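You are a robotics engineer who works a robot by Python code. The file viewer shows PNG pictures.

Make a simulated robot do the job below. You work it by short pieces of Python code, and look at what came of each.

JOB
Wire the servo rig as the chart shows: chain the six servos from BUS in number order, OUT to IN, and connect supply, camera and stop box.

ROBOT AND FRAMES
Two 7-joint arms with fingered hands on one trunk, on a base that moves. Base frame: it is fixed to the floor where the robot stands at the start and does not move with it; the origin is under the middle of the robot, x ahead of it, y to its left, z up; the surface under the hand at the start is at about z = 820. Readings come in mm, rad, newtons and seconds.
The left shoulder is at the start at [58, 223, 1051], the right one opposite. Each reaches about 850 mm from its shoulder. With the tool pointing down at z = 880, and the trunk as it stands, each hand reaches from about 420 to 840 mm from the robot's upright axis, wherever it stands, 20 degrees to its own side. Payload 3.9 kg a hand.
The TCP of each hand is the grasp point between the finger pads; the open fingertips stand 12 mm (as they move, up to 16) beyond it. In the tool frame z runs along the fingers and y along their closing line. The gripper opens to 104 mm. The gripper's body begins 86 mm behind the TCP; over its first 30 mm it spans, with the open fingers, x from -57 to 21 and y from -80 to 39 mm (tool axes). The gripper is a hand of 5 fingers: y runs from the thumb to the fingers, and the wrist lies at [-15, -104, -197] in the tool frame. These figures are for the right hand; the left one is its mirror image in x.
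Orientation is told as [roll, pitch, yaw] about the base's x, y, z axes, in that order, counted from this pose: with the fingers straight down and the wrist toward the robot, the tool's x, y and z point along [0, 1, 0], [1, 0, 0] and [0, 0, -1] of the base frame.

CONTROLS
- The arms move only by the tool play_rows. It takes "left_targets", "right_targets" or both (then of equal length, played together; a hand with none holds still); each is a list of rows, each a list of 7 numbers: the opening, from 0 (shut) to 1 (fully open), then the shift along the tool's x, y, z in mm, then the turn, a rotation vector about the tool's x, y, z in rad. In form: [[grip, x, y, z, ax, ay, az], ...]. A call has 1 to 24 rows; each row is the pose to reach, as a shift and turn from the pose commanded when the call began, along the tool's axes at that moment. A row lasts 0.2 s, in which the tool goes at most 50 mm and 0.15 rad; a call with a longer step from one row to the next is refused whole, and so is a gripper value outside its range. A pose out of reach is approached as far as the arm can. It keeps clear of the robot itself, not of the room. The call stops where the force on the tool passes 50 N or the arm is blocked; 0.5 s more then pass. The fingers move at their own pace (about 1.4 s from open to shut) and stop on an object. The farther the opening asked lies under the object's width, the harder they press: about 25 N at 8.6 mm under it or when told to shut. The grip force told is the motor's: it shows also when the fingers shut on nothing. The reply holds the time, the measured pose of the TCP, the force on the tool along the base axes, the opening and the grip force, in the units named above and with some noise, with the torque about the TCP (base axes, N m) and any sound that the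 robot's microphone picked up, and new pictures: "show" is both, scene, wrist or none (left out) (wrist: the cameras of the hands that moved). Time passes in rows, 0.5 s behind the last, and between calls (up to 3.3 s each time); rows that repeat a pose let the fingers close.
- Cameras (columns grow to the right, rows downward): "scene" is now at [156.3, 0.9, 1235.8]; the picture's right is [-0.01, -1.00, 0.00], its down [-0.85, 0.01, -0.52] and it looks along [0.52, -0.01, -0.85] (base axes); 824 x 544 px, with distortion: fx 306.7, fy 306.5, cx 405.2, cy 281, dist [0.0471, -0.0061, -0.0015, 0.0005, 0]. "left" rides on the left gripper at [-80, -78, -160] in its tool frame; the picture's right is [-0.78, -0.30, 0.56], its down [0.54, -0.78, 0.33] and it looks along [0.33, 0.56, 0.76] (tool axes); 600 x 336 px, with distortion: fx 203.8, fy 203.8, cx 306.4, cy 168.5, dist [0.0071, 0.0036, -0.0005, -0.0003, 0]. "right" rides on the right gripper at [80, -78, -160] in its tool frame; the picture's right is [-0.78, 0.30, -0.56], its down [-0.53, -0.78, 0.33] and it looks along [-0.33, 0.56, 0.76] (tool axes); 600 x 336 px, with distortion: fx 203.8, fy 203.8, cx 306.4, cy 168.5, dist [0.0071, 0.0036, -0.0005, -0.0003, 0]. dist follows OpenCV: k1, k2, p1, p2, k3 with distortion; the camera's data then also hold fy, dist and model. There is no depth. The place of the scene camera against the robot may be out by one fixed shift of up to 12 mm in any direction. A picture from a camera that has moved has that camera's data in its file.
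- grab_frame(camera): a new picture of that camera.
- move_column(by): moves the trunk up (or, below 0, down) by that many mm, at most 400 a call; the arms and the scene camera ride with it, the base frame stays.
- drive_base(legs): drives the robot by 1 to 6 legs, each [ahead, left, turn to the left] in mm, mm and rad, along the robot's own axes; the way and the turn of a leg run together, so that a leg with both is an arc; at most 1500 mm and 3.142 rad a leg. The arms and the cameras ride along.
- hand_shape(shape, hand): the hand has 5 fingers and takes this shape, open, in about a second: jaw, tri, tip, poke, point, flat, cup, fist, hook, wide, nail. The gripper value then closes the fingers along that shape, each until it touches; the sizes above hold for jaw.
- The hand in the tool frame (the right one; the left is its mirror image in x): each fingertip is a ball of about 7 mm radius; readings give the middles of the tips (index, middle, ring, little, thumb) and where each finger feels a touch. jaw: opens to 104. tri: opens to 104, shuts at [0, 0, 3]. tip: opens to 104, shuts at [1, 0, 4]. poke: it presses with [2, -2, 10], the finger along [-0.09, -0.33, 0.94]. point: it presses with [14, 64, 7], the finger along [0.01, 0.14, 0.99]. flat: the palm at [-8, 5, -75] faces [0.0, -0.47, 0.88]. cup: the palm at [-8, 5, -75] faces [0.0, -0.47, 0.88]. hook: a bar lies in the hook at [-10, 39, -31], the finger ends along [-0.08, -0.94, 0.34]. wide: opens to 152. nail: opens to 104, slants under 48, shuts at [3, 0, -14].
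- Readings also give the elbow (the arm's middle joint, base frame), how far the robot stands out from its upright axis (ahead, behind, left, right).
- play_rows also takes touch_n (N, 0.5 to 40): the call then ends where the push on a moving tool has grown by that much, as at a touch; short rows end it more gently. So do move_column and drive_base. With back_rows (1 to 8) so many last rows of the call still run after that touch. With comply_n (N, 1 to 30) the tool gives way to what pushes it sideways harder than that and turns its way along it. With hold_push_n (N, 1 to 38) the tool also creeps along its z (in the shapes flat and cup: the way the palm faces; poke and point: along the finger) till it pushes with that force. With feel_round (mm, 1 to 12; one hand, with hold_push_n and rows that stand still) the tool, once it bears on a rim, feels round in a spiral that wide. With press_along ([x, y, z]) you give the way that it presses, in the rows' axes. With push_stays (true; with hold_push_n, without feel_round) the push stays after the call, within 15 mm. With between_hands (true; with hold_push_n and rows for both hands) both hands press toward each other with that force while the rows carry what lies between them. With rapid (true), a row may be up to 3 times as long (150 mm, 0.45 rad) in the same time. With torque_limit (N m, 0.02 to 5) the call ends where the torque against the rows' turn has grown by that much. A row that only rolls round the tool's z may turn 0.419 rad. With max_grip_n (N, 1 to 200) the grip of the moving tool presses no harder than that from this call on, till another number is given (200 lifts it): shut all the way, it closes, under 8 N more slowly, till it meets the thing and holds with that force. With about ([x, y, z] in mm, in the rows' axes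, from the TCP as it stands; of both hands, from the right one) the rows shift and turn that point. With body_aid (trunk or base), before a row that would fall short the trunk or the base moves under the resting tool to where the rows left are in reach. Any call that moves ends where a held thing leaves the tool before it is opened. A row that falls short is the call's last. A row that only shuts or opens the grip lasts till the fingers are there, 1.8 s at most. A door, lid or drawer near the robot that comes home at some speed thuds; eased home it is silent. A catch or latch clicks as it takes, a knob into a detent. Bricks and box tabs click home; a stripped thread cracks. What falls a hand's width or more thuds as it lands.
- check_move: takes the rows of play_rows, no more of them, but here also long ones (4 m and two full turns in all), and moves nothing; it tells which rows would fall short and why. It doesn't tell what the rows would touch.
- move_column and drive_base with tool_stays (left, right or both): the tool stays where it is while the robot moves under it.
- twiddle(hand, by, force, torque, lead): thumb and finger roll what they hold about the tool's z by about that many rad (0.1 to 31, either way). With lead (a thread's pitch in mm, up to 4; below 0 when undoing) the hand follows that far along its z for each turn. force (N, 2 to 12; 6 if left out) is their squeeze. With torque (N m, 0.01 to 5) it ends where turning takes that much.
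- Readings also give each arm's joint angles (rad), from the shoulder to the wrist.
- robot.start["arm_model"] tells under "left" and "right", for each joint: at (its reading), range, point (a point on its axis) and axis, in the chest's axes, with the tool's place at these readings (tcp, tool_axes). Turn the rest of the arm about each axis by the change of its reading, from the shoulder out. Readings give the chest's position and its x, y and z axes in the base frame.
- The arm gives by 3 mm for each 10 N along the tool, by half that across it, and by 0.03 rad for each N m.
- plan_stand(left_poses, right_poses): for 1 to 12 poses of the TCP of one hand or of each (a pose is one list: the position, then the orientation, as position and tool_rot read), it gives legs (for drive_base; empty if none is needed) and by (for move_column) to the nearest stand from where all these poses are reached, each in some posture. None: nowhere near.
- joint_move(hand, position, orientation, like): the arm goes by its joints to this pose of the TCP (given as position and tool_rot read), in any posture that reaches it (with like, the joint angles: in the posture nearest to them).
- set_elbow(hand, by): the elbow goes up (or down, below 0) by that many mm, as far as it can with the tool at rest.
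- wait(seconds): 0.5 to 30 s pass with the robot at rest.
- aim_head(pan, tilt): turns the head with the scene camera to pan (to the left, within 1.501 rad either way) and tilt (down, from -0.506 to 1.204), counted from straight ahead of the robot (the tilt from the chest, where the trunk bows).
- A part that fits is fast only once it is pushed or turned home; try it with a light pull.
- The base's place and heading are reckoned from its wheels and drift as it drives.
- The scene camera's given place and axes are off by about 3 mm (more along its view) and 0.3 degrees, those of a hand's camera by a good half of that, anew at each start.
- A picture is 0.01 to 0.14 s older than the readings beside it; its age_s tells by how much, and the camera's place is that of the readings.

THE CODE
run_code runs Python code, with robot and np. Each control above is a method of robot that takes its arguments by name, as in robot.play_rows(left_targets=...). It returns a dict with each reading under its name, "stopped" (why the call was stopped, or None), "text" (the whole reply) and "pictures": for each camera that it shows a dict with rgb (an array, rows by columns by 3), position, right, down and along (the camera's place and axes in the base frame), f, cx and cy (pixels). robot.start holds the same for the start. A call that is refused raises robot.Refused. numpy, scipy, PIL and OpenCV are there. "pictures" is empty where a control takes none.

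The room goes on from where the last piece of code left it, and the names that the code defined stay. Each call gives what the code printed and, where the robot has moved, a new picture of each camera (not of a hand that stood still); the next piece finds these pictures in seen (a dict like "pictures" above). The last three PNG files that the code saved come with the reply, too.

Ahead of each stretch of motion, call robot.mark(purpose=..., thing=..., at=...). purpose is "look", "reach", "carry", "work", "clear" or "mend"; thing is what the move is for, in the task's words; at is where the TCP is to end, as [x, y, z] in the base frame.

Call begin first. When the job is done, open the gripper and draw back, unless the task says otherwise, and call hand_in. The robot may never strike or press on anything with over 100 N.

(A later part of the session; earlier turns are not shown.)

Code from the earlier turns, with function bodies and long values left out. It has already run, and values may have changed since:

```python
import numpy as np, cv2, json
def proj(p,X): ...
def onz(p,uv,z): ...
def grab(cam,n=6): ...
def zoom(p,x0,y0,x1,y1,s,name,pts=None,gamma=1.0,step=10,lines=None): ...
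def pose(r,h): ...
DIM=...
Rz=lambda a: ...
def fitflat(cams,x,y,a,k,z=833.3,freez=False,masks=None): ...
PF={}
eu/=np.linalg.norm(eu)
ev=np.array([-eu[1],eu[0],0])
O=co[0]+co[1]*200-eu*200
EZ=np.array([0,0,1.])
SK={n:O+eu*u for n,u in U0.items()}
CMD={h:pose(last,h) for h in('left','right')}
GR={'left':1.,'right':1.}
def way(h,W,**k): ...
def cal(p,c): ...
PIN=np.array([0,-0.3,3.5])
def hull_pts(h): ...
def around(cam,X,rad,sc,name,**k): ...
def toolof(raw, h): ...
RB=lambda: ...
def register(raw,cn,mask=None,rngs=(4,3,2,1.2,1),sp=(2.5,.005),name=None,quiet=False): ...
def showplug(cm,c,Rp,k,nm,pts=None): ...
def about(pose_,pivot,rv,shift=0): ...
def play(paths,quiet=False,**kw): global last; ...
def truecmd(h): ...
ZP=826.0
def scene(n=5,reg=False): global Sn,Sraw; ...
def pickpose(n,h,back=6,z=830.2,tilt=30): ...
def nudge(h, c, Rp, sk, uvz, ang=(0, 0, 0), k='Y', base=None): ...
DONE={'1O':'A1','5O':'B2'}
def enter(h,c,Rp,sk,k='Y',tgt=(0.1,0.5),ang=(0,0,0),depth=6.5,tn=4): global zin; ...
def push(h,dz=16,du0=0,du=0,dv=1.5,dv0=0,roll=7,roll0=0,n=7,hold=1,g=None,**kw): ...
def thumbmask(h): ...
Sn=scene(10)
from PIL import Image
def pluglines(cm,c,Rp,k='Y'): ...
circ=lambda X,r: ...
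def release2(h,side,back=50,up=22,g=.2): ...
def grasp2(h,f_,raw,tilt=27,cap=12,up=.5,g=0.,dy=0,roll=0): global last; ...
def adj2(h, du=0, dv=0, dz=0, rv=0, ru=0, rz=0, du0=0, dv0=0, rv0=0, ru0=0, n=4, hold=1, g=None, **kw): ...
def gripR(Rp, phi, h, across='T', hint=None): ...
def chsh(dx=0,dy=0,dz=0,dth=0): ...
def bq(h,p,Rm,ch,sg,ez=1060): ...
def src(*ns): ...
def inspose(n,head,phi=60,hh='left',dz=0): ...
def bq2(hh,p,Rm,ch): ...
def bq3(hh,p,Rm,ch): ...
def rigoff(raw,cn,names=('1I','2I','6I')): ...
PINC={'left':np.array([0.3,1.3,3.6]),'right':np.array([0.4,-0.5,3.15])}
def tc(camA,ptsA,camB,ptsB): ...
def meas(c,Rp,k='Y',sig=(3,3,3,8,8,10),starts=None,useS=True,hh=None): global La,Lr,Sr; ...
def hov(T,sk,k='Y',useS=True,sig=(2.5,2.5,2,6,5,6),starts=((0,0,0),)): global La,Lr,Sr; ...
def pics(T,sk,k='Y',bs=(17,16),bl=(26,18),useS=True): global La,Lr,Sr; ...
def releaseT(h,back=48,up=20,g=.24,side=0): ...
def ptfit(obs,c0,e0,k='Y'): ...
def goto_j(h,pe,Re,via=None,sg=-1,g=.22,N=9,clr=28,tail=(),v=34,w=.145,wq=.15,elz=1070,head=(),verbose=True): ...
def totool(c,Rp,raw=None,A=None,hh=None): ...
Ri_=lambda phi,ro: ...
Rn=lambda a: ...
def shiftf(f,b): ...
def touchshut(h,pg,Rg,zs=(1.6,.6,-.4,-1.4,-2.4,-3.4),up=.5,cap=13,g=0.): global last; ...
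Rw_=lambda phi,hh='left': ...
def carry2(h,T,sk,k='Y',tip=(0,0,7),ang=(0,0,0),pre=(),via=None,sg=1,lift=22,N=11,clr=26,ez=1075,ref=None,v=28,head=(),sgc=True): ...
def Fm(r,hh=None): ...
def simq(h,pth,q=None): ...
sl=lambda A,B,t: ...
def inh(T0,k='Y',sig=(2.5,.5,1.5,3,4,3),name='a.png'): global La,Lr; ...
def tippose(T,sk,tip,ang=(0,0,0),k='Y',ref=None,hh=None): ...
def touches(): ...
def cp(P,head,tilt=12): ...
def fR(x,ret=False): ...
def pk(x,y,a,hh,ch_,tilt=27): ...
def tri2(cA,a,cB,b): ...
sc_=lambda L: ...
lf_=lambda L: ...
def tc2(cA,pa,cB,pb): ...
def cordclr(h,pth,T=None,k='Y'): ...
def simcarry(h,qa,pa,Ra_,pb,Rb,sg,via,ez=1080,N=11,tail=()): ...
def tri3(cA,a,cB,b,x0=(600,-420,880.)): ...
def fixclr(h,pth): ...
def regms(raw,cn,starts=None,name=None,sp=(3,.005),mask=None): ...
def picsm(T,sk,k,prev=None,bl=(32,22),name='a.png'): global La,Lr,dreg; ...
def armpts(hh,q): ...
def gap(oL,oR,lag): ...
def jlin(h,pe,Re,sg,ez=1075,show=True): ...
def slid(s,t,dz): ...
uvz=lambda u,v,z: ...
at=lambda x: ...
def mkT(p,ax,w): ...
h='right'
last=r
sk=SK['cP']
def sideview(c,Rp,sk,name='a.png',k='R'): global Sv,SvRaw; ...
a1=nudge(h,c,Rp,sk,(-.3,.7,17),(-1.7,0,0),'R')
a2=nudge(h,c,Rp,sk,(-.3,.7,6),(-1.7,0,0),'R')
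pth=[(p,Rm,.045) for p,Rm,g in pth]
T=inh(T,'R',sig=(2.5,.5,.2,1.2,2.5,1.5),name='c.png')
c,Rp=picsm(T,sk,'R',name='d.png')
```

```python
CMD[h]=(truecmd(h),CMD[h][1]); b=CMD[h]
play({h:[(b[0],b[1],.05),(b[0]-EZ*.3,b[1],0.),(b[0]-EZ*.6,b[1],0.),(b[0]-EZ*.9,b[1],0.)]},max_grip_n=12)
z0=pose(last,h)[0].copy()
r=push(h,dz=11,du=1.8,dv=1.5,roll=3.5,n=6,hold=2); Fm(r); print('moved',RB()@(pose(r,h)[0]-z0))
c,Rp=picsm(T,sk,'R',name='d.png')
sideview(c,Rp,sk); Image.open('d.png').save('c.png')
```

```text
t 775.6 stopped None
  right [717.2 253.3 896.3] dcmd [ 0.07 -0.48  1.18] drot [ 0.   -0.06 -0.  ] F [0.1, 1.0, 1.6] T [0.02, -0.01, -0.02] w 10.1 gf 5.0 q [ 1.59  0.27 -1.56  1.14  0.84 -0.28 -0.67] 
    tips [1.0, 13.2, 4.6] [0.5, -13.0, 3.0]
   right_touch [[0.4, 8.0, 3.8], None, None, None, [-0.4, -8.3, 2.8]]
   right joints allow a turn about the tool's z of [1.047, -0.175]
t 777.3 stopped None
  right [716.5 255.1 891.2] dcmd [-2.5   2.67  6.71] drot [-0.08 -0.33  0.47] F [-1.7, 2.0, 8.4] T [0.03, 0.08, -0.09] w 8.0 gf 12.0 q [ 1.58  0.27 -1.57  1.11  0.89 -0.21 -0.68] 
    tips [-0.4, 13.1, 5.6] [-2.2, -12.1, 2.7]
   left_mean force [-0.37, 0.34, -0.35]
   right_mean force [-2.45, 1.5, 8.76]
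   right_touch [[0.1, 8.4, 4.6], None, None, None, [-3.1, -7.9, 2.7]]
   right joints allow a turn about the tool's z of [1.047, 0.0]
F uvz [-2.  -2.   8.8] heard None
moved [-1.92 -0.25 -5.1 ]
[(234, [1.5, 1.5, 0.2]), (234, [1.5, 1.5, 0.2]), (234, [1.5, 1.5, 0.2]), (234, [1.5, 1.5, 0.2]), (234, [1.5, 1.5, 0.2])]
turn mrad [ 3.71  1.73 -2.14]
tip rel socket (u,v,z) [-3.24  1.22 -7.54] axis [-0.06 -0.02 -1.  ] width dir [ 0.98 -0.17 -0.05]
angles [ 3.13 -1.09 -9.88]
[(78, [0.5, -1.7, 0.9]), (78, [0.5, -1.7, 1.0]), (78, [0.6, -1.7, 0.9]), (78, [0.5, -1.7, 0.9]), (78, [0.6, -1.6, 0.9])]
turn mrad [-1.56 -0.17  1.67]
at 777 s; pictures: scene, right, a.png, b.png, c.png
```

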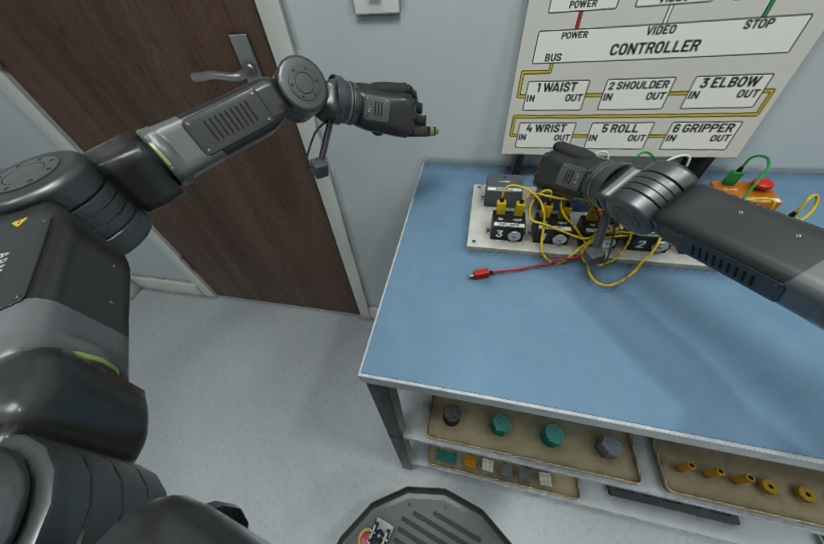

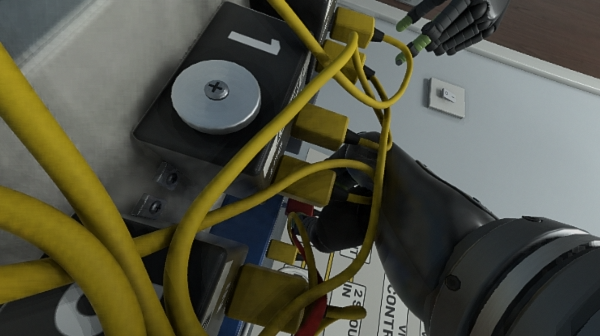

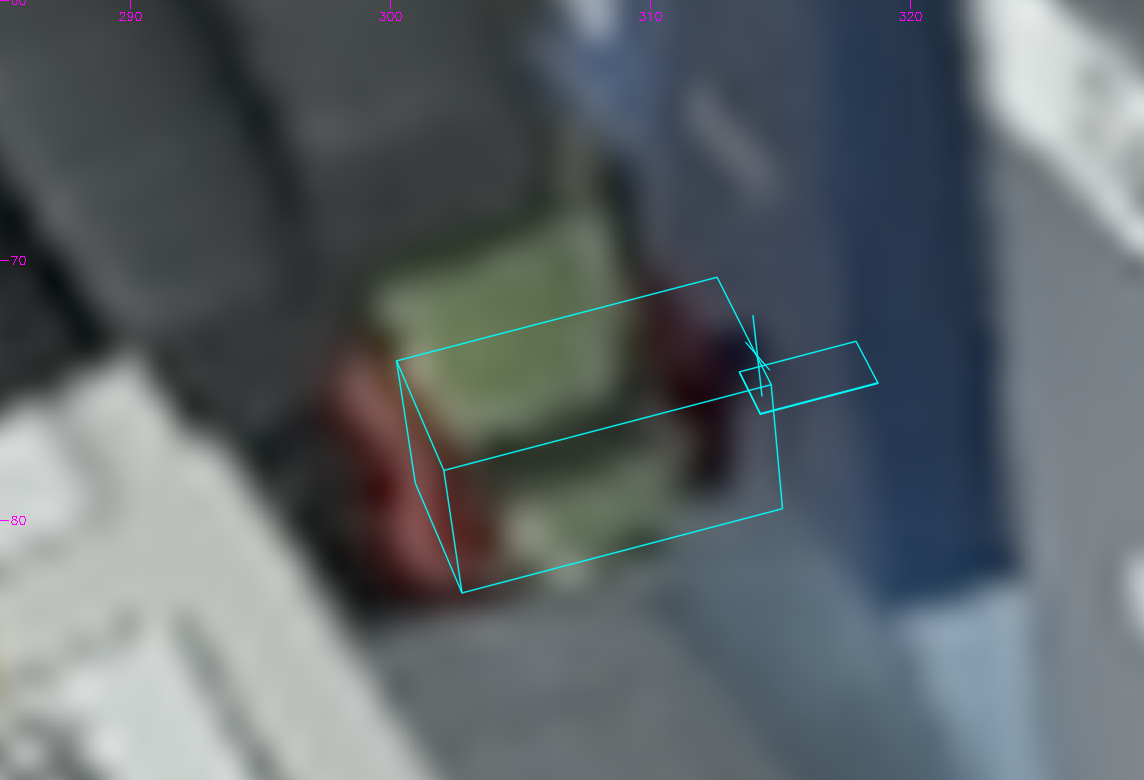

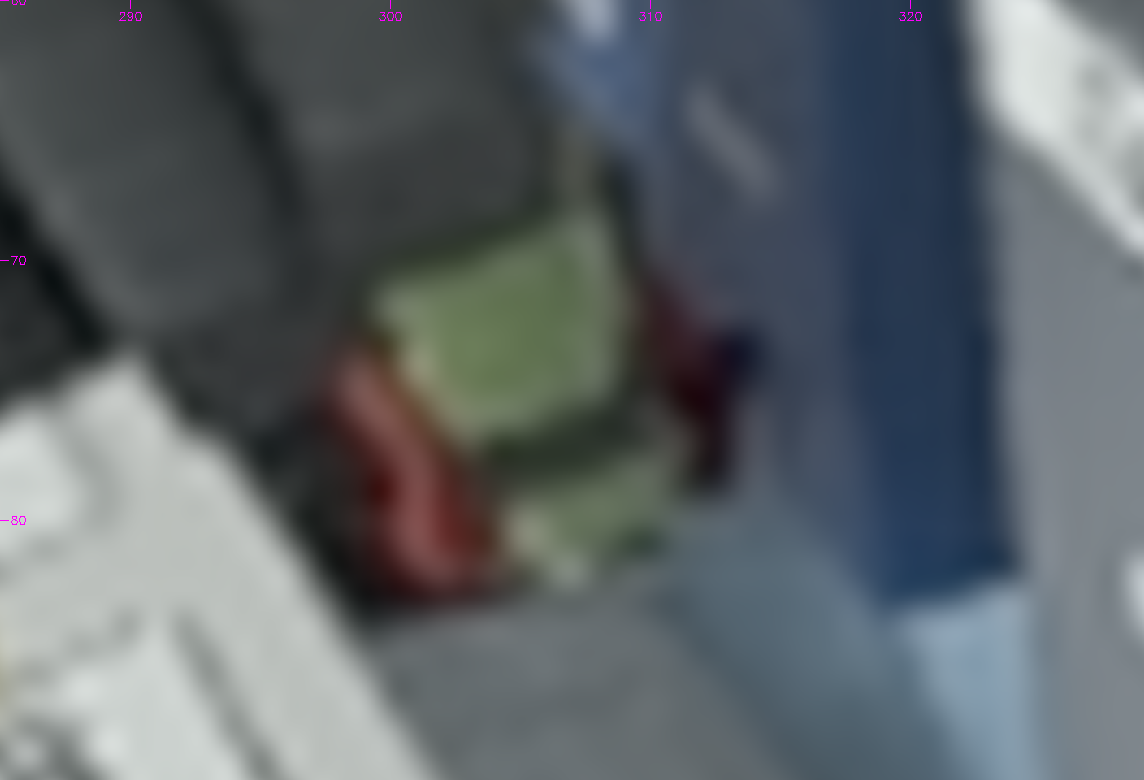

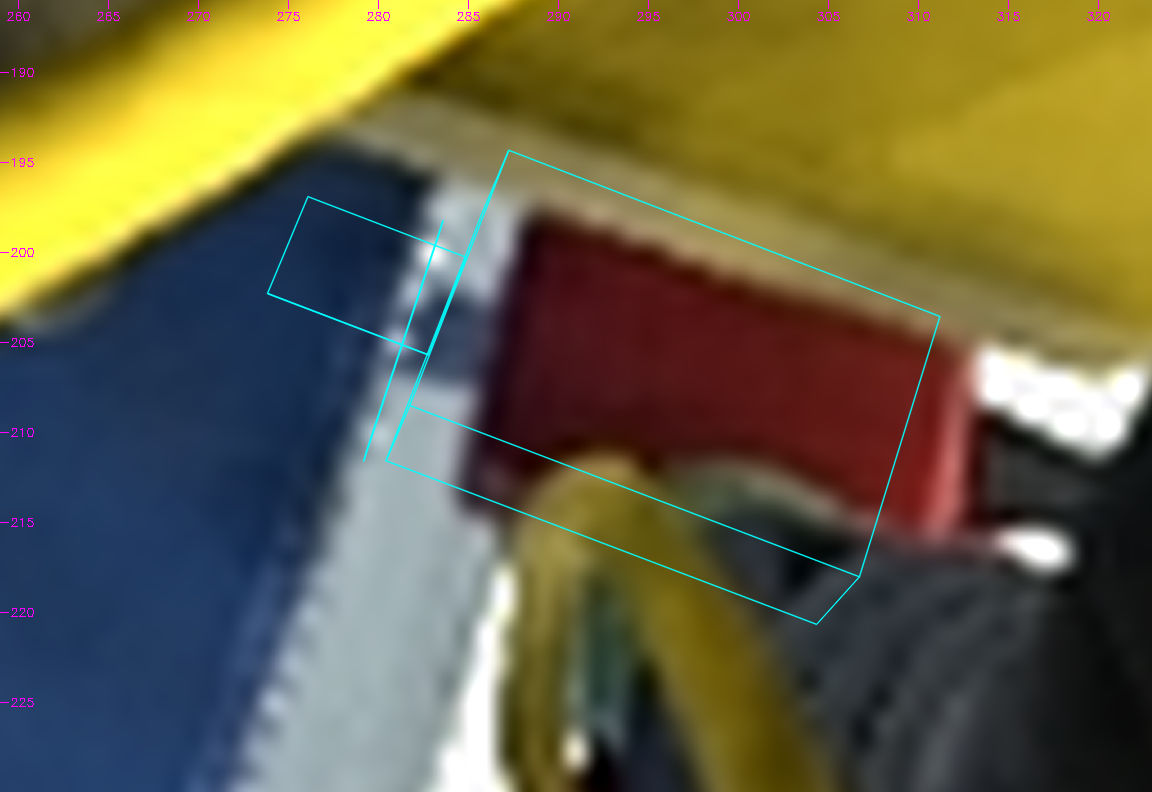

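```python
r=adj2(h,du0=1.8,du=1.5,dz=8.5,dv=.6,rv=2.5,rv0=1,n=5,hold=2); Fm(r)
c,Rp=picsm(T,sk,'R',name='d.png')
sideview(c,Rp,sk); Image.open('d.png').save('c.png')
```

```text
t 778.8 stopped None
  right [717.7 252.  884.8] dcmd [-2.54  2.75  8.9 ] drot [-0.01  0.2   0.24] F [-2.3, 4.7, 15.6] T [-0.07, 0.39, -0.13] w 8.0 gf 11.8 q [ 1.56  0.28 -1.56  1.1   0.92 -0.17 -0.66] 
    tips [-0.4, 13.1, 5.6] [-4.2, -11.8, 2.3]
   left_mean force [0.11, 0.51, 0.15]
   right_mean force [-3.48, 3.54, 14.93]
   right_touch [[-0.3, 8.9, 3.8], None, None, None, [-2.8, -6.3, 3.1]]
   right joints allow a turn about the tool's z of [1.047, 0.0]
   heard snap
moved [ 3.3   0.42 -6.4 ] F uvz [-5.11 -1.11 15.6 ]
F uvz [-4.3 -2.5 14.9] heard snap
[(169, [0.5, 1.9, -0.5]), (168, [0.5, 1.9, -0.5]), (167, [0.4, 1.9, -0.5]), (167, [0.4, 1.9, -0.5]), (166, [0.5, 1.9, -0.5])]
turn mrad [2.84 0.32 2.2 ]
tip rel socket (u,v,z) [ -3.07   0.78 -13.32] axis [-0.12 -0.03 -0.99] width dir [ 0.98 -0.17 -0.11]
angles [  6.88  -1.67 -10.16]
[(79, [0.5, -1.4, 1.0]), (79, [0.4, -1.5, 1.0]), (79, [0.5, -1.4, 1.0]), (79, [0.5, -1.4, 0.9]), (79, [0.5, -1.4, 1.0])]
turn mrad [-1.81  0.09  1.26]
at 779 s; pictures: scene, right, a.png, b.png, c.png
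```

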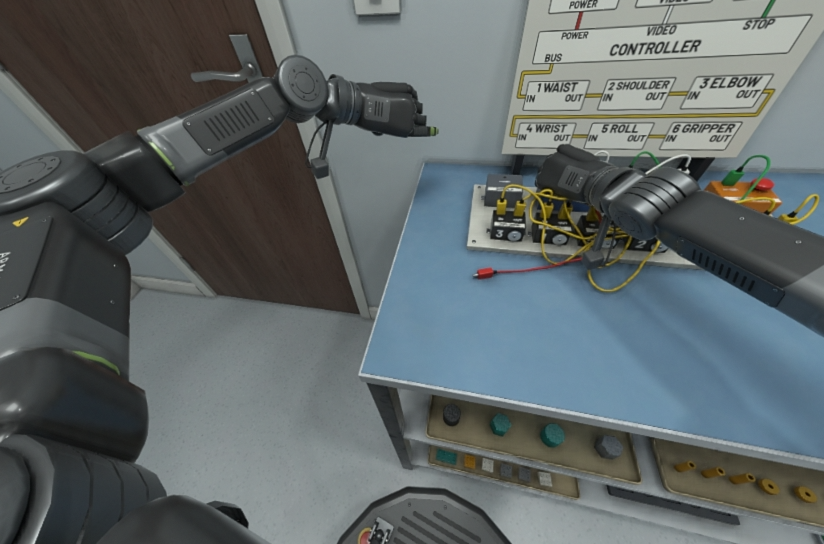

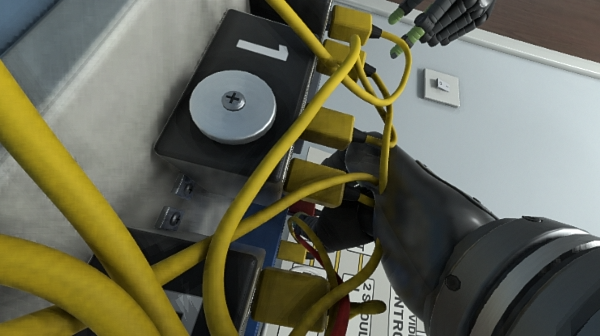

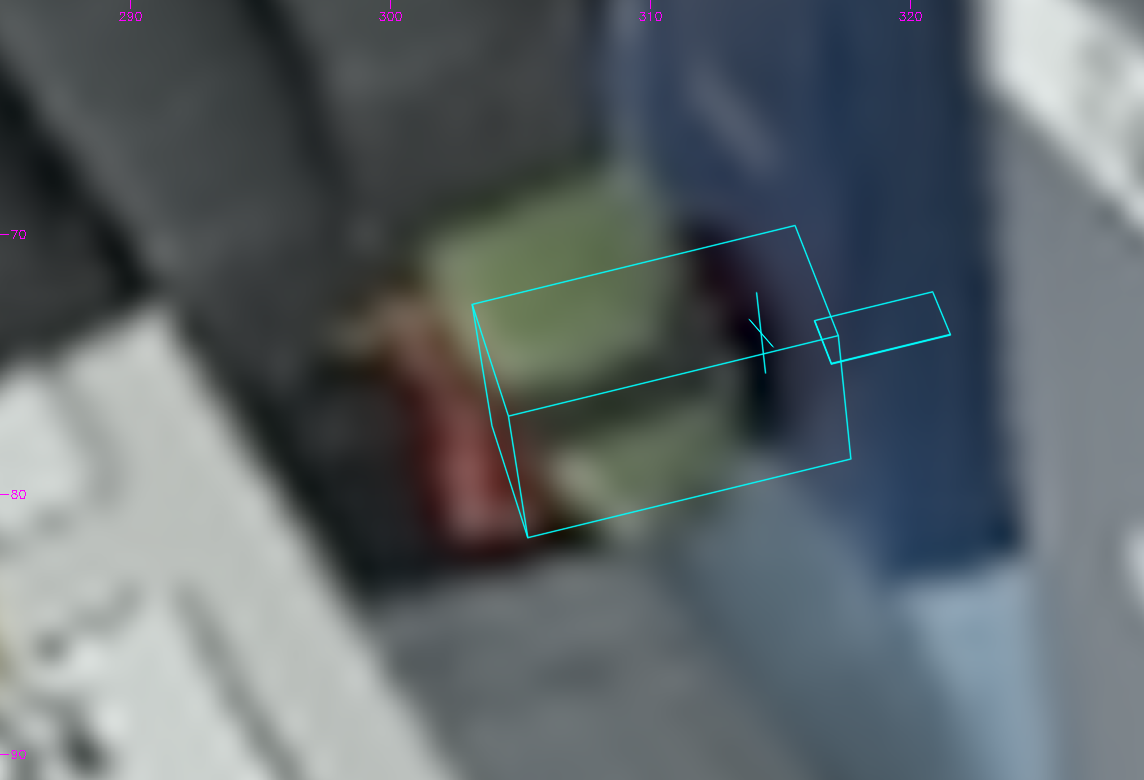

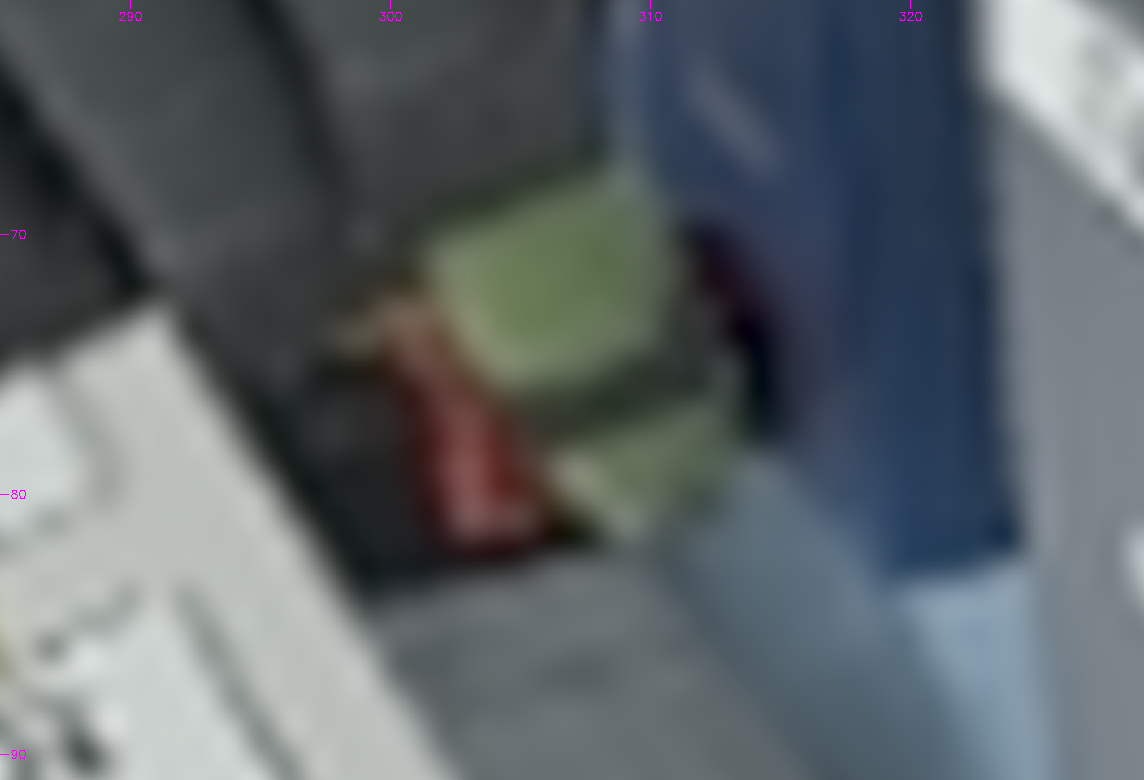

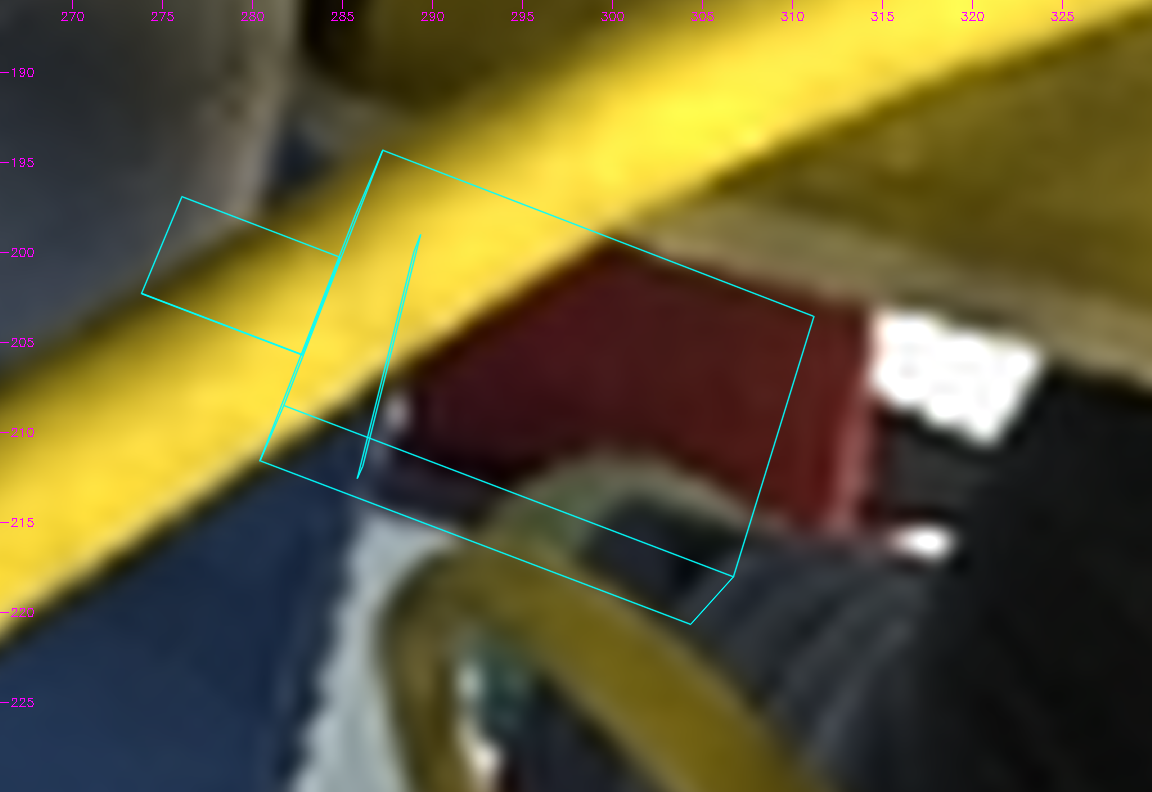

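```python
DONE['cP']='R2'
rows,end=release2(h,-1.2,g=.205)
rows=[(*about((p,Rm),p+Rm@PIN,-ev*np.radians(a)),g) for (p,Rm,g),a in zip(rows,(1.5,3,4,4.5))]
q_=rows[-1][0]
robot.mark(purpose='clear',thing='red plug in controller POWER',at=[float(x) for x in q_-ev*50+EZ*75])
play({h:rows})
q_,R_=CMD[h]
w1=about((q_,R_),q_+R_@PIN,-ev*np.radians(1),-ev*14+EZ*15-eu*2); w2=about((q_,R_),q_+R_@PIN,-ev*np.radians(2),-ev*46+EZ*78-eu*6)
pth=way(h,[(*w1,.21),(*w2,.24)],v=14,w=.1,rnd=8)
play({h:pth},touch_n=3)
scene(6); around(Sn,uvz(100,-60,850),100,5,'b.png',gamma=.8)
SvRaw=grab('left',10); Sv=cal(SvRaw,'left'); around(Sv,SK['cP']-ev*30+EZ*20,45,10,'a.png',gamma=.8)
```

```text
t 780.2 stopped None
  right [715.3 252.2 889.7] dcmd [0.58 1.16 1.47] drot [-0.15  0.3   0.49] F [0.0, 2.7, 2.8] T [-0.05, -0.04, -0.04] w 24.3 gf 0.0 q [ 1.58  0.29 -1.56  1.14  0.87 -0.24 -0.67] 
    tips [0.8, 18.6, 4.3] [-1.5, -18.7, 2.0]
   right joints allow a turn about the tool's z of [1.047, -0.175]
t 784.2 stopped None
  right [669.  245.5 966.2] dcmd [ 0.39 -0.42  0.  ] drot [-0.08 -0.17 -0.06] F [0.4, 0.3, -0.3] T [0.01, -0.03, 0.0] w 25.3 gf 0.1 q [ 1.65  0.4  -1.45  1.44  0.78 -0.5  -0.58] 
    tips [0.4, 19.0, 3.5] [-0.1, -19.8, 3.4]
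   right joints allow a turn about the tool's z of [1.222, -2.967]
at 784 s; pictures: scene, right, b.png, a.png
```

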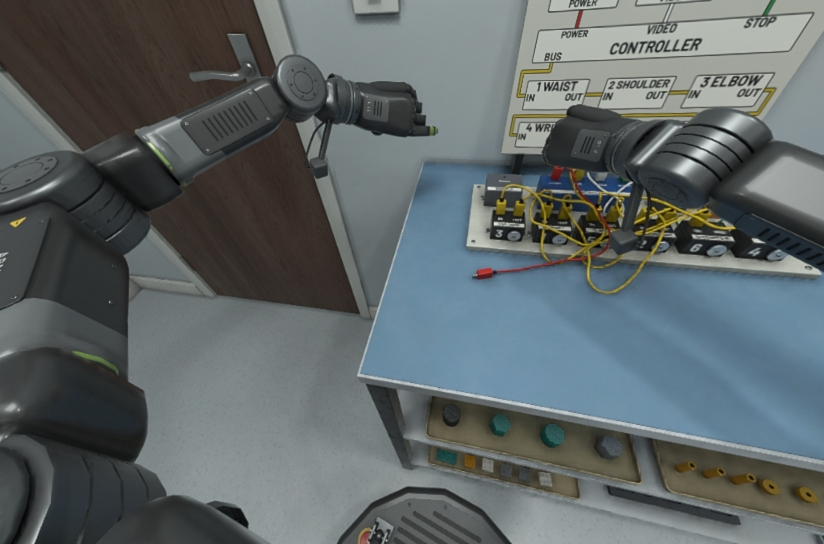

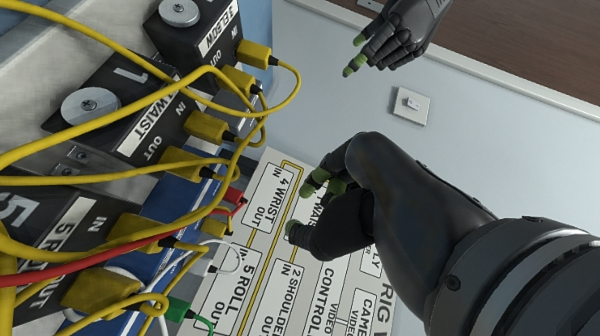

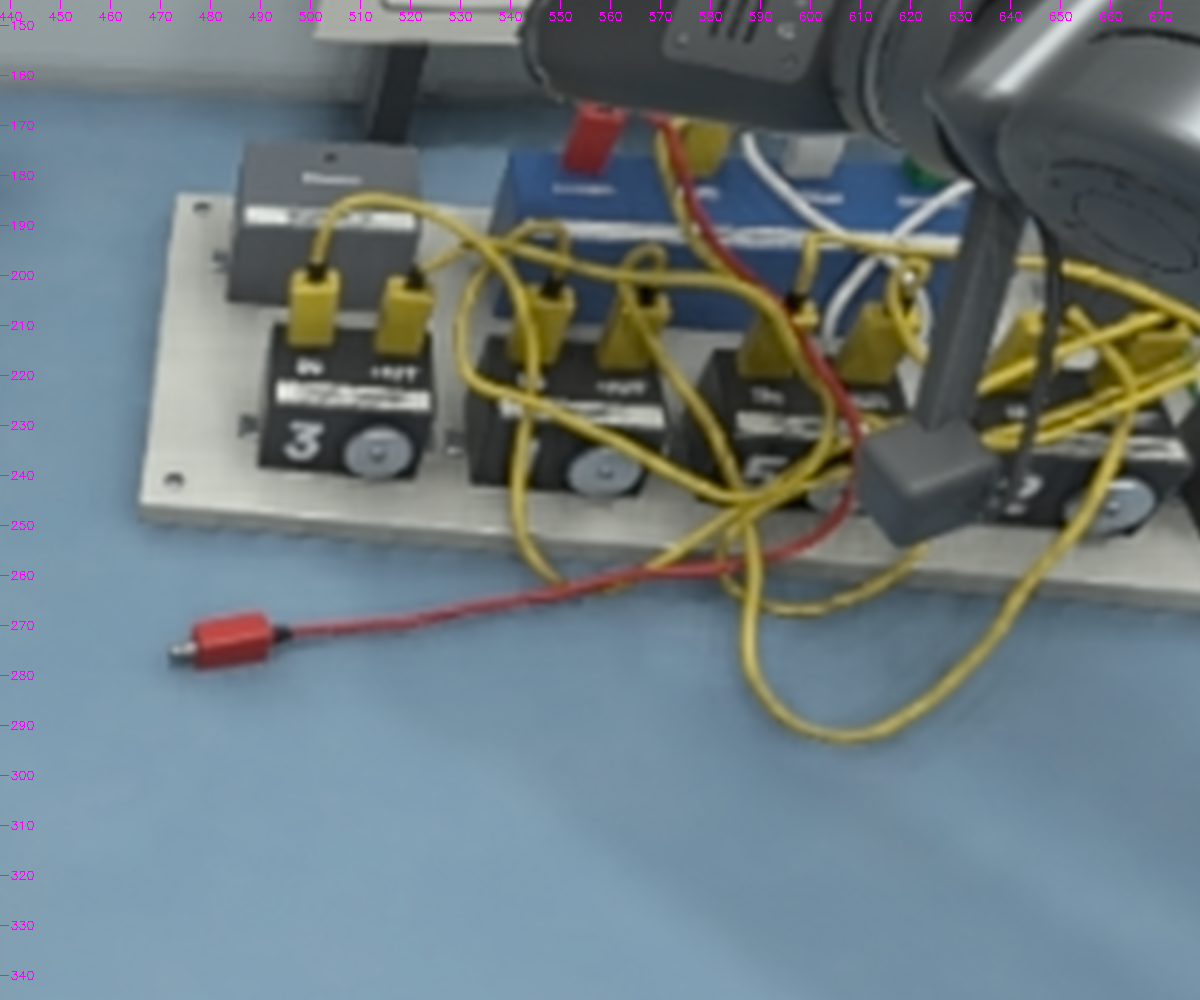

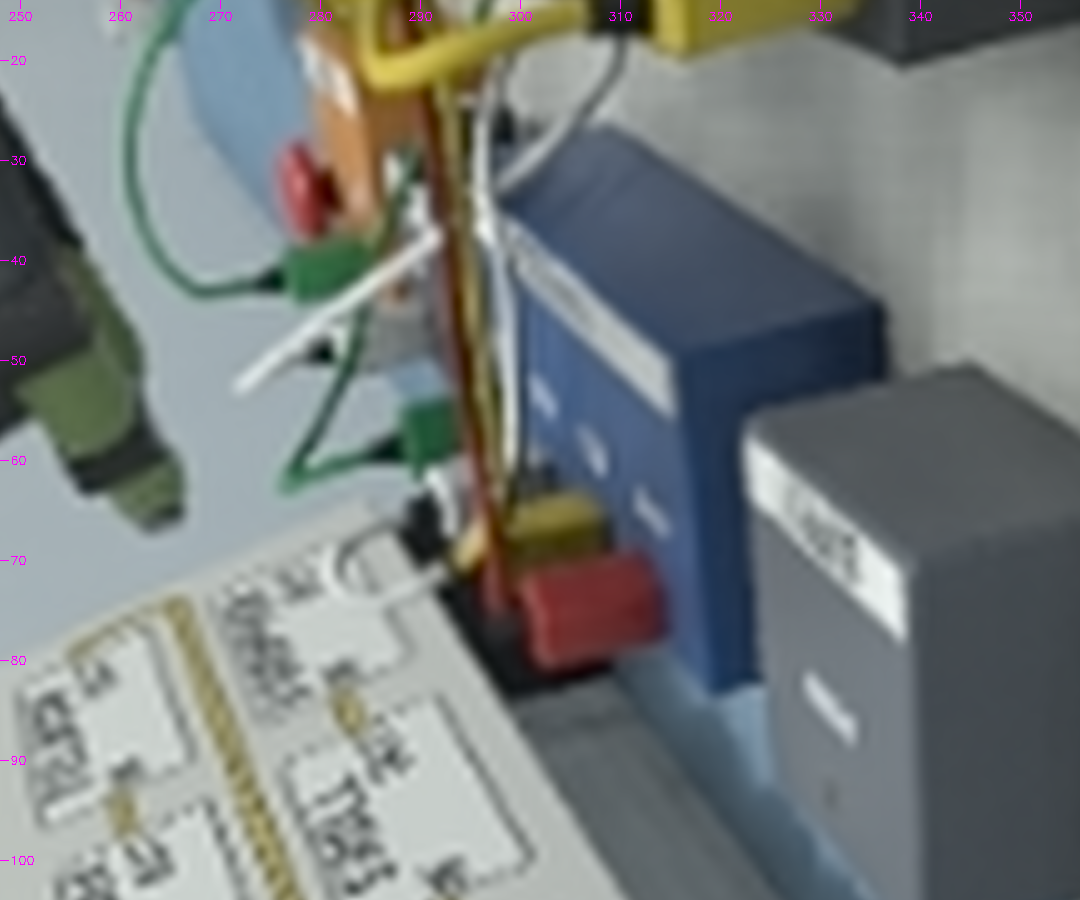

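```python
scene(10)
g_=onz(Sn,np.array([[484.5,273.]]),828)[0]; print(g_)
f_,e=fitflat([Sn],g_[0],g_[1],118,'R',z=ZP); print(f_,e); PF['R1']=f_
around(Sn,f_[:3],20,20,'a.png',lines=pluglines(Sn,f_[:3],Rz(np.radians(f_[3])),'R'),gamma=.8)
pg,Rg=pickpose('R1',h,back=5,z=843,tilt=27)
X=pg-EZ*14+hull_pts(h)[0]@Rg.T; print(np.c_[((X-O)@RB().T)[:,:2],X[:,2]].round().astype(int).tolist())
q_,R_=CMD[h]
pth=goto_j(h,pg+EZ*38,Rg,via=[uvz(75,-30,1005),uvz(5,-125,950)],sg=-1,g=.24,N=9,tail=[(pg,Rg,.24)],head=[(q_-ev*25+EZ*28,R_,.24)],v=32)
o=simq(h,pth); print(o[::3].round(2))
```

```text
[474.75 311.36 828.  ]
[475.89 311.91 826.   122.53] 8.09122513760459
[[14, -189, 1011], [119, -181, 1001], [81, -150, 951], [37, -73, 834], [23, -78, 832], [9, -82, 840], [55, -67, 874], [-10, -78, 881], [12, -87, 917], [27, -145, 886], [78, -86, 907], [42, -171, 986]]
cost 1.1
[ 1.68  0.45 -1.41  1.57  0.78 -0.59 -0.54] [644. 240. 994.] 106 1043 nose head   10 elev  -84 | z head    1 tilt   67 | y head   90 elev   0
[ 1.73  0.47 -1.38  1.62  0.97 -0.72 -0.26] [ 609.  241. 1001.] 106 1059 nose head  130 elev  -71 | z head    3 tilt   49 | y head   82 elev  12
[ 1.75  0.47 -1.35  1.67  1.15 -0.84  0.01] [561. 256. 991.] 106 1066 nose head  137 elev  -50 | z head   12 tilt   31 | y head   70 elev  17
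[ 1.73  0.44 -1.36  1.7   1.3  -0.91  0.29] [505. 281. 960.] 106 1059 nose head  139 elev  -30 | z head   46 tilt   15 | y head   58 elev  15
[ 1.67  0.42 -1.37  1.68  1.37 -0.94  0.56] [479. 297. 924.] 106 1041 nose head  133 elev  -13 | z head  106 tilt   16 | y head   45 elev   8
[ 1.6   0.39 -1.4   1.62  1.36 -0.92  0.83] [480. 306. 884.] 106 1017 nose head  122 elev   -1 | z head  122 tilt   26 | y head   32 elev   0
min clear [107. 129.  89.  15.  13.  21.  27.  35.  64.  49.  60. 143.]
17 rows: every row is in reach
camdist min 106.0 err 0.001 q end [ 1.39  0.36 -1.23  1.62  1.2  -1.01  0.76] clear [107. 129.  89.  15.  13.  21.  27.  35.  64.  49.  60. 143.]
[[  1.66   0.42  -1.43   1.5    0.78  -0.54  -0.56 106.47   0.  ]
 [  1.68   0.46  -1.32   1.61   0.93  -0.74  -0.35 106.47   0.  ]
 [  1.66   0.45  -1.23   1.67   1.09  -0.91  -0.06 106.46   0.  ]
 [  1.61   0.41  -1.19   1.7    1.23  -1.03   0.24 106.45   0.  ]
 [  1.52   0.37  -1.19   1.67   1.27  -1.08   0.57 106.44   0.  ]
 [  1.41   0.36  -1.22   1.62   1.22  -1.03   0.77 106.44   0.  ]]
at 784 s; pictures: scene, a.png
```

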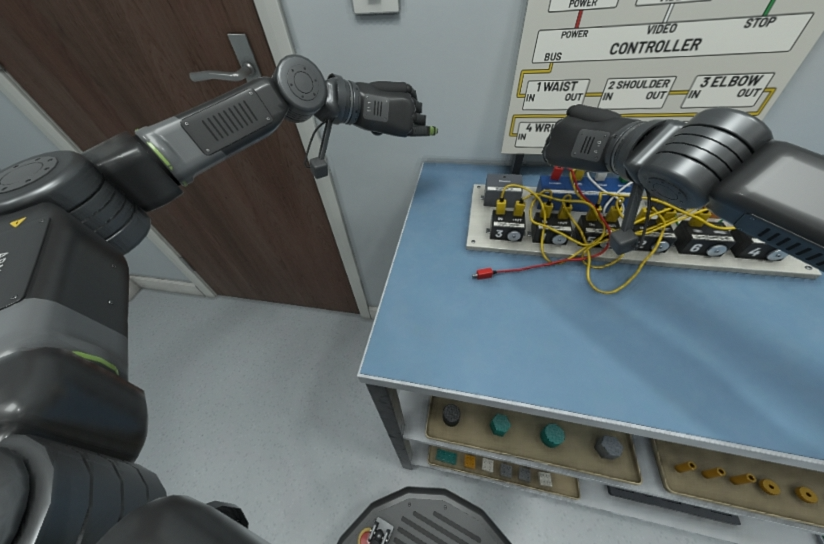

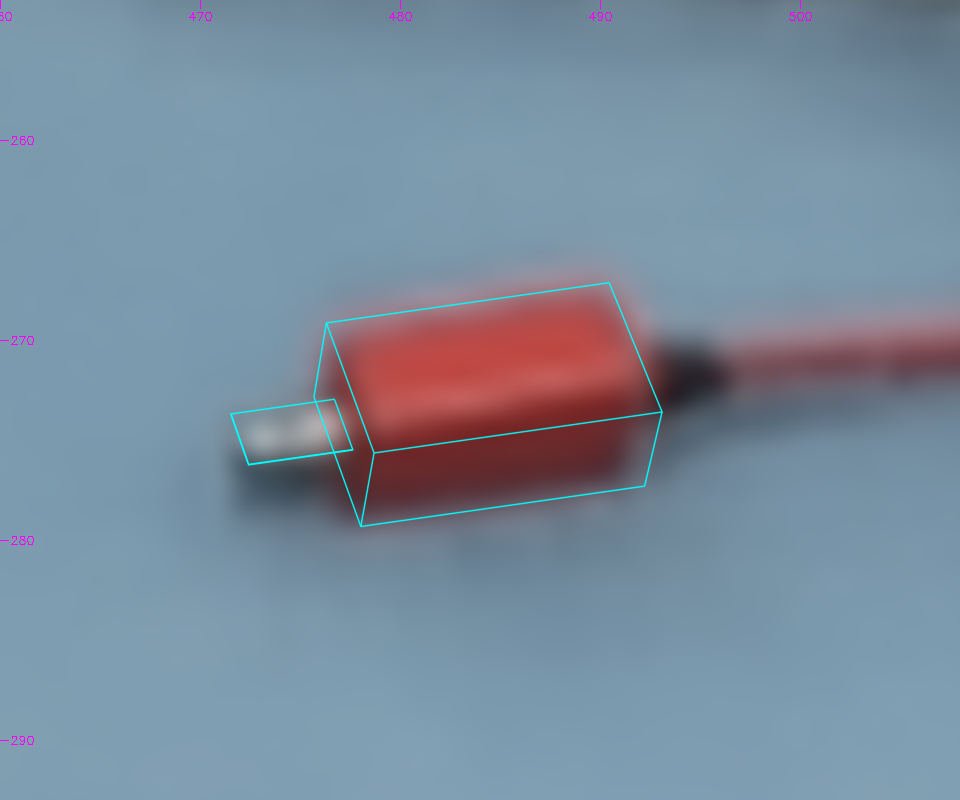

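```python
DIM['Re']=dict(DIM['R']); DIM['Re'].update(W=10,H=15.2)
f_,e=fitflat([Sn],476,312,122,'Re',z=828.6); print(f_,e); PF['R1']=f_
around(Sn,f_[:3],20,20,'b.png',lines=pluglines(Sn,f_[:3],Rz(np.radians(f_[3])),'Re'),gamma=.8)
pg,Rg=pickpose('R1',h,back=5,z=847,tilt=27)
q_,R_=CMD[h]
pth=goto_j(h,pg+EZ*36,Rg,via=[uvz(75,-30,1005),uvz(5,-125,950)],sg=-1,g=.2,N=9,tail=[(pg,Rg,.2)],head=[(q_-ev*25+EZ*28,R_,.24)],v=32,verbose=False)
o=simq(h,pth)
if e<8.1 and o[:,8].max()<.01:
    robot.mark(purpose='reach',thing='free plug of the red lead',at=[float(x) for x in pg])
    play({h:pth})
    def flatfit2(h,n,k,z,name='a.png'):
        raw=grab(h,6); c_=cal(raw,h); f_,e=fitflat([c_],*PF[n][[0,1,3]],k,z=z,masks=[thumbmask(h)]); print(n,'hand cam',f_,round(e,1),'was',PF[n],'tag-reading',toolof(raw,h)[0]-pose(last,h)[0])
        showplug(c_,f_[:3],Rz(np.radians(f_[3])),k,name); pt,Rt=toolof(raw,h); T=(Rt.T@(f_[:3]-pt),Rt.T@Rz(np.radians(f_[3]))); print('T',T[0],'yaw',np.degrees(T[1][1,0]).round(1),'pinch rel',(PINC[h]-T[0])@T[1]); return f_,T,raw
    f_,T,raw=flatfit2(h,'R1','Re',828.6)
```

```text
[473.04 311.9  828.6  123.41] 7.548186501724721
min clear [107. 133.  93.  19.  17.  25.  31.  39.  69.  53.  64. 143.]
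17 rows: every row is in reach
camdist min 106.0 err 0.001 q end [ 1.39  0.36 -1.23  1.62  1.22 -1.01  0.75] clear [107. 133.  93.  19.  17.  25.  31.  39.  69.  53.  64. 143.]
t 788.1 stopped None
  right [475.6 305.9 849.4] dcmd [-1.32 -0.66 -0.72] drot [-0.17  0.23  0.11] F [-0.2, 0.0, 0.1] T [-0.01, -0.03, -0.01] w 21.2 gf 0.0 q [ 1.41  0.37 -1.25  1.62  1.24 -1.    0.75] 
    tips [0.1, 17.4, 3.7] [0.1, -18.3, 3.4]
   right joints allow a turn about the tool's z of [2.443, -1.745]
R1 hand cam [474.39 313.6  828.6  124.67] 8.2 was [473.04 311.9  828.6  123.41] tag-reading [ 1.57 -1.41 -2.12]
T [-0.27  2.83 20.77] yaw -1.2 pinch rel [-7.28  3.38 16.05]
at 788 s; pictures: scene, right, b.png, a.png
```

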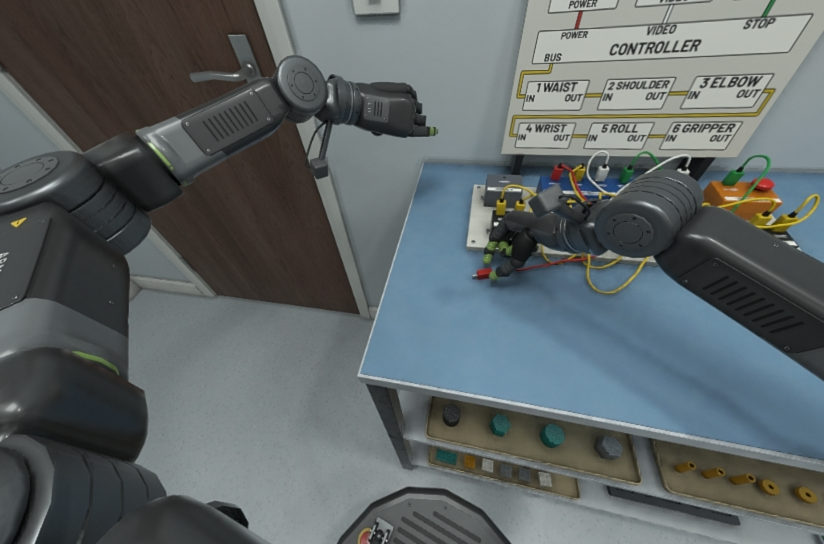

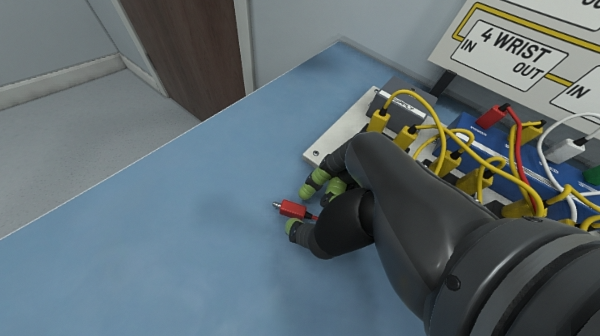

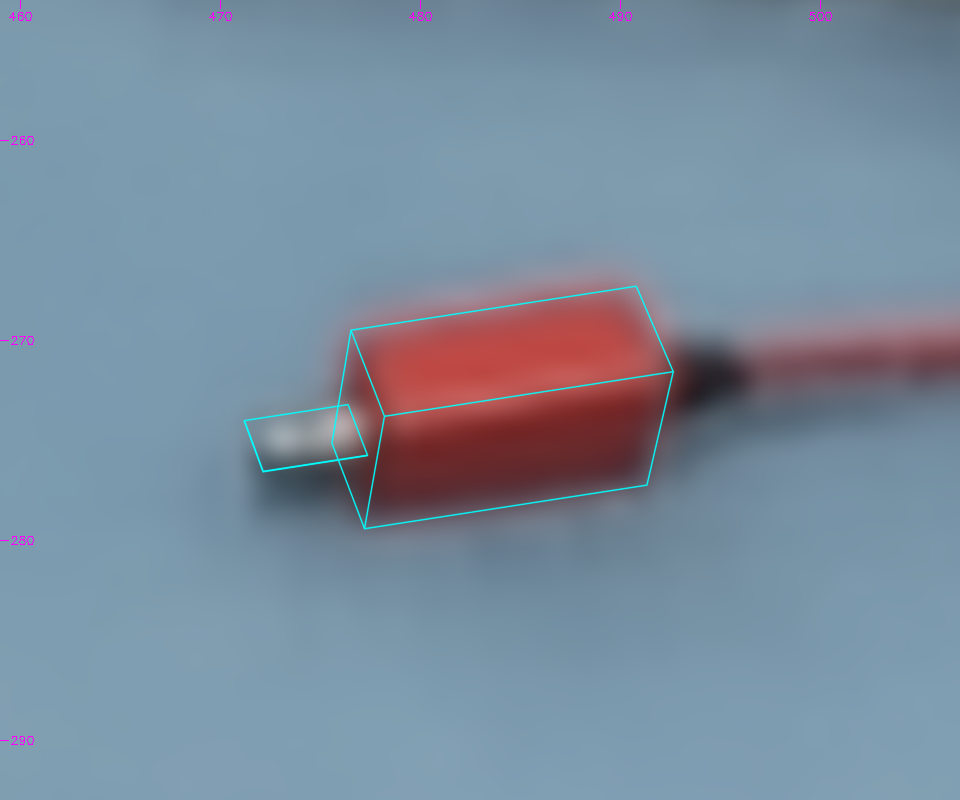

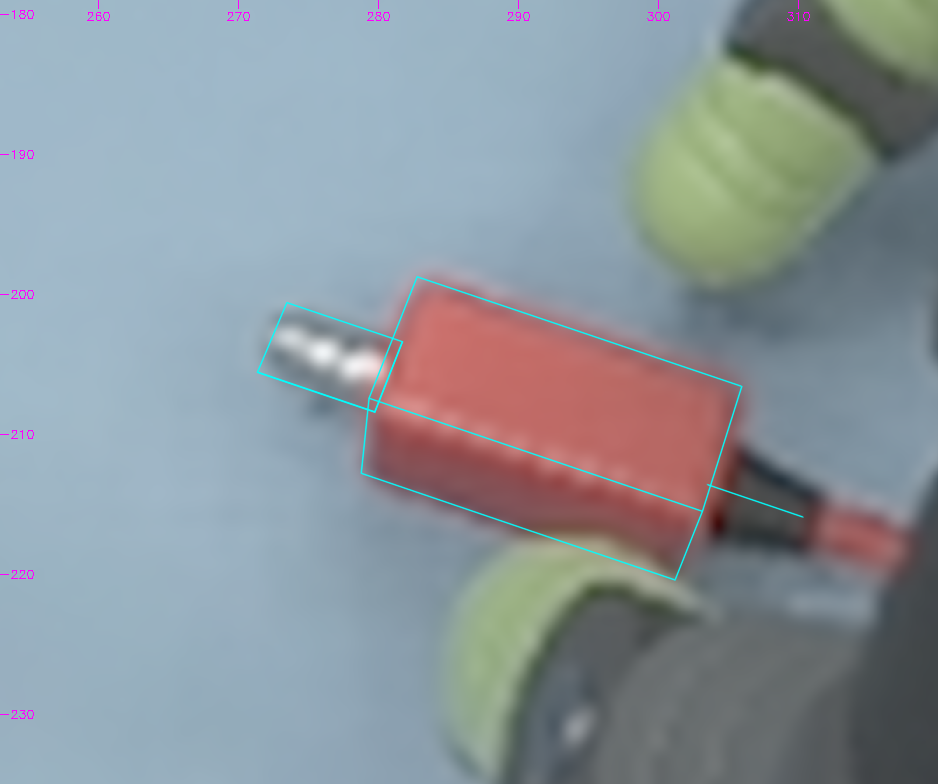

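```python
PF['R1']=f_.copy(); GR[h]=GR[h]
grasp2(h,f_,raw,tilt=27,cap=12,up=1.0,dy=-.7)
f3,Tb,raw3=flatfit2(h,'R1','Re',828.6,name='b.png'); print(Tb[1][:,0],Tb[1][:,1])
T=inh(Tb,'Re',sig=(2.5,.5,.7,2,2,2))
```

```text
t 792.5 stopped None
  right [478.3 308.5 833.7] dcmd [ 0.81 -1.44 -0.58] drot [-0.46 -0.09  0.32] F [0.7, 0.6, 1.0] T [-0.04, 0.02, -0.01] w 8.6 gf 12.1 q [ 1.4   0.36 -1.28  1.59  1.25 -0.96  0.71] 
    tips [0.2, 10.8, 4.8] [-0.2, -11.5, 3.8]
   right_touch [[1.0, 6.1, 5.0], None, None, None, [0.6, -4.5, 3.6]]
   right joints allow a turn about the tool's z of [2.443, -1.745]
   a touch in row 4; it went on from row 7 
pinch z by reading 830.5738837995185
R1 hand cam [474.75 314.4  828.6  129.68] 10.0 was [474.39 313.6  828.6  124.67] tag-reading [ 0.71 -1.33 -1.3 ]
T [5.76 0.62 7.15] yaw -4.8 pinch rel [-6.47  1.68  1.16]
[ 0.89 -0.08  0.45] [-0.07 -1.   -0.04]
in hand: shift [-0.23  0.49  1.15] turn(roll,pitch,yaw) [-0.63  0.12  0.87] score 43.8 51
[6.03 0.08 6.01] [ 0.89 -0.1   0.45] [-0.09 -1.   -0.04] phi 63.2
centre z 829.7 rel pinch (axis,W,T) [-6.23  1.21  0.02]
at 792 s; pictures: scene, right, b.png, a.png
```

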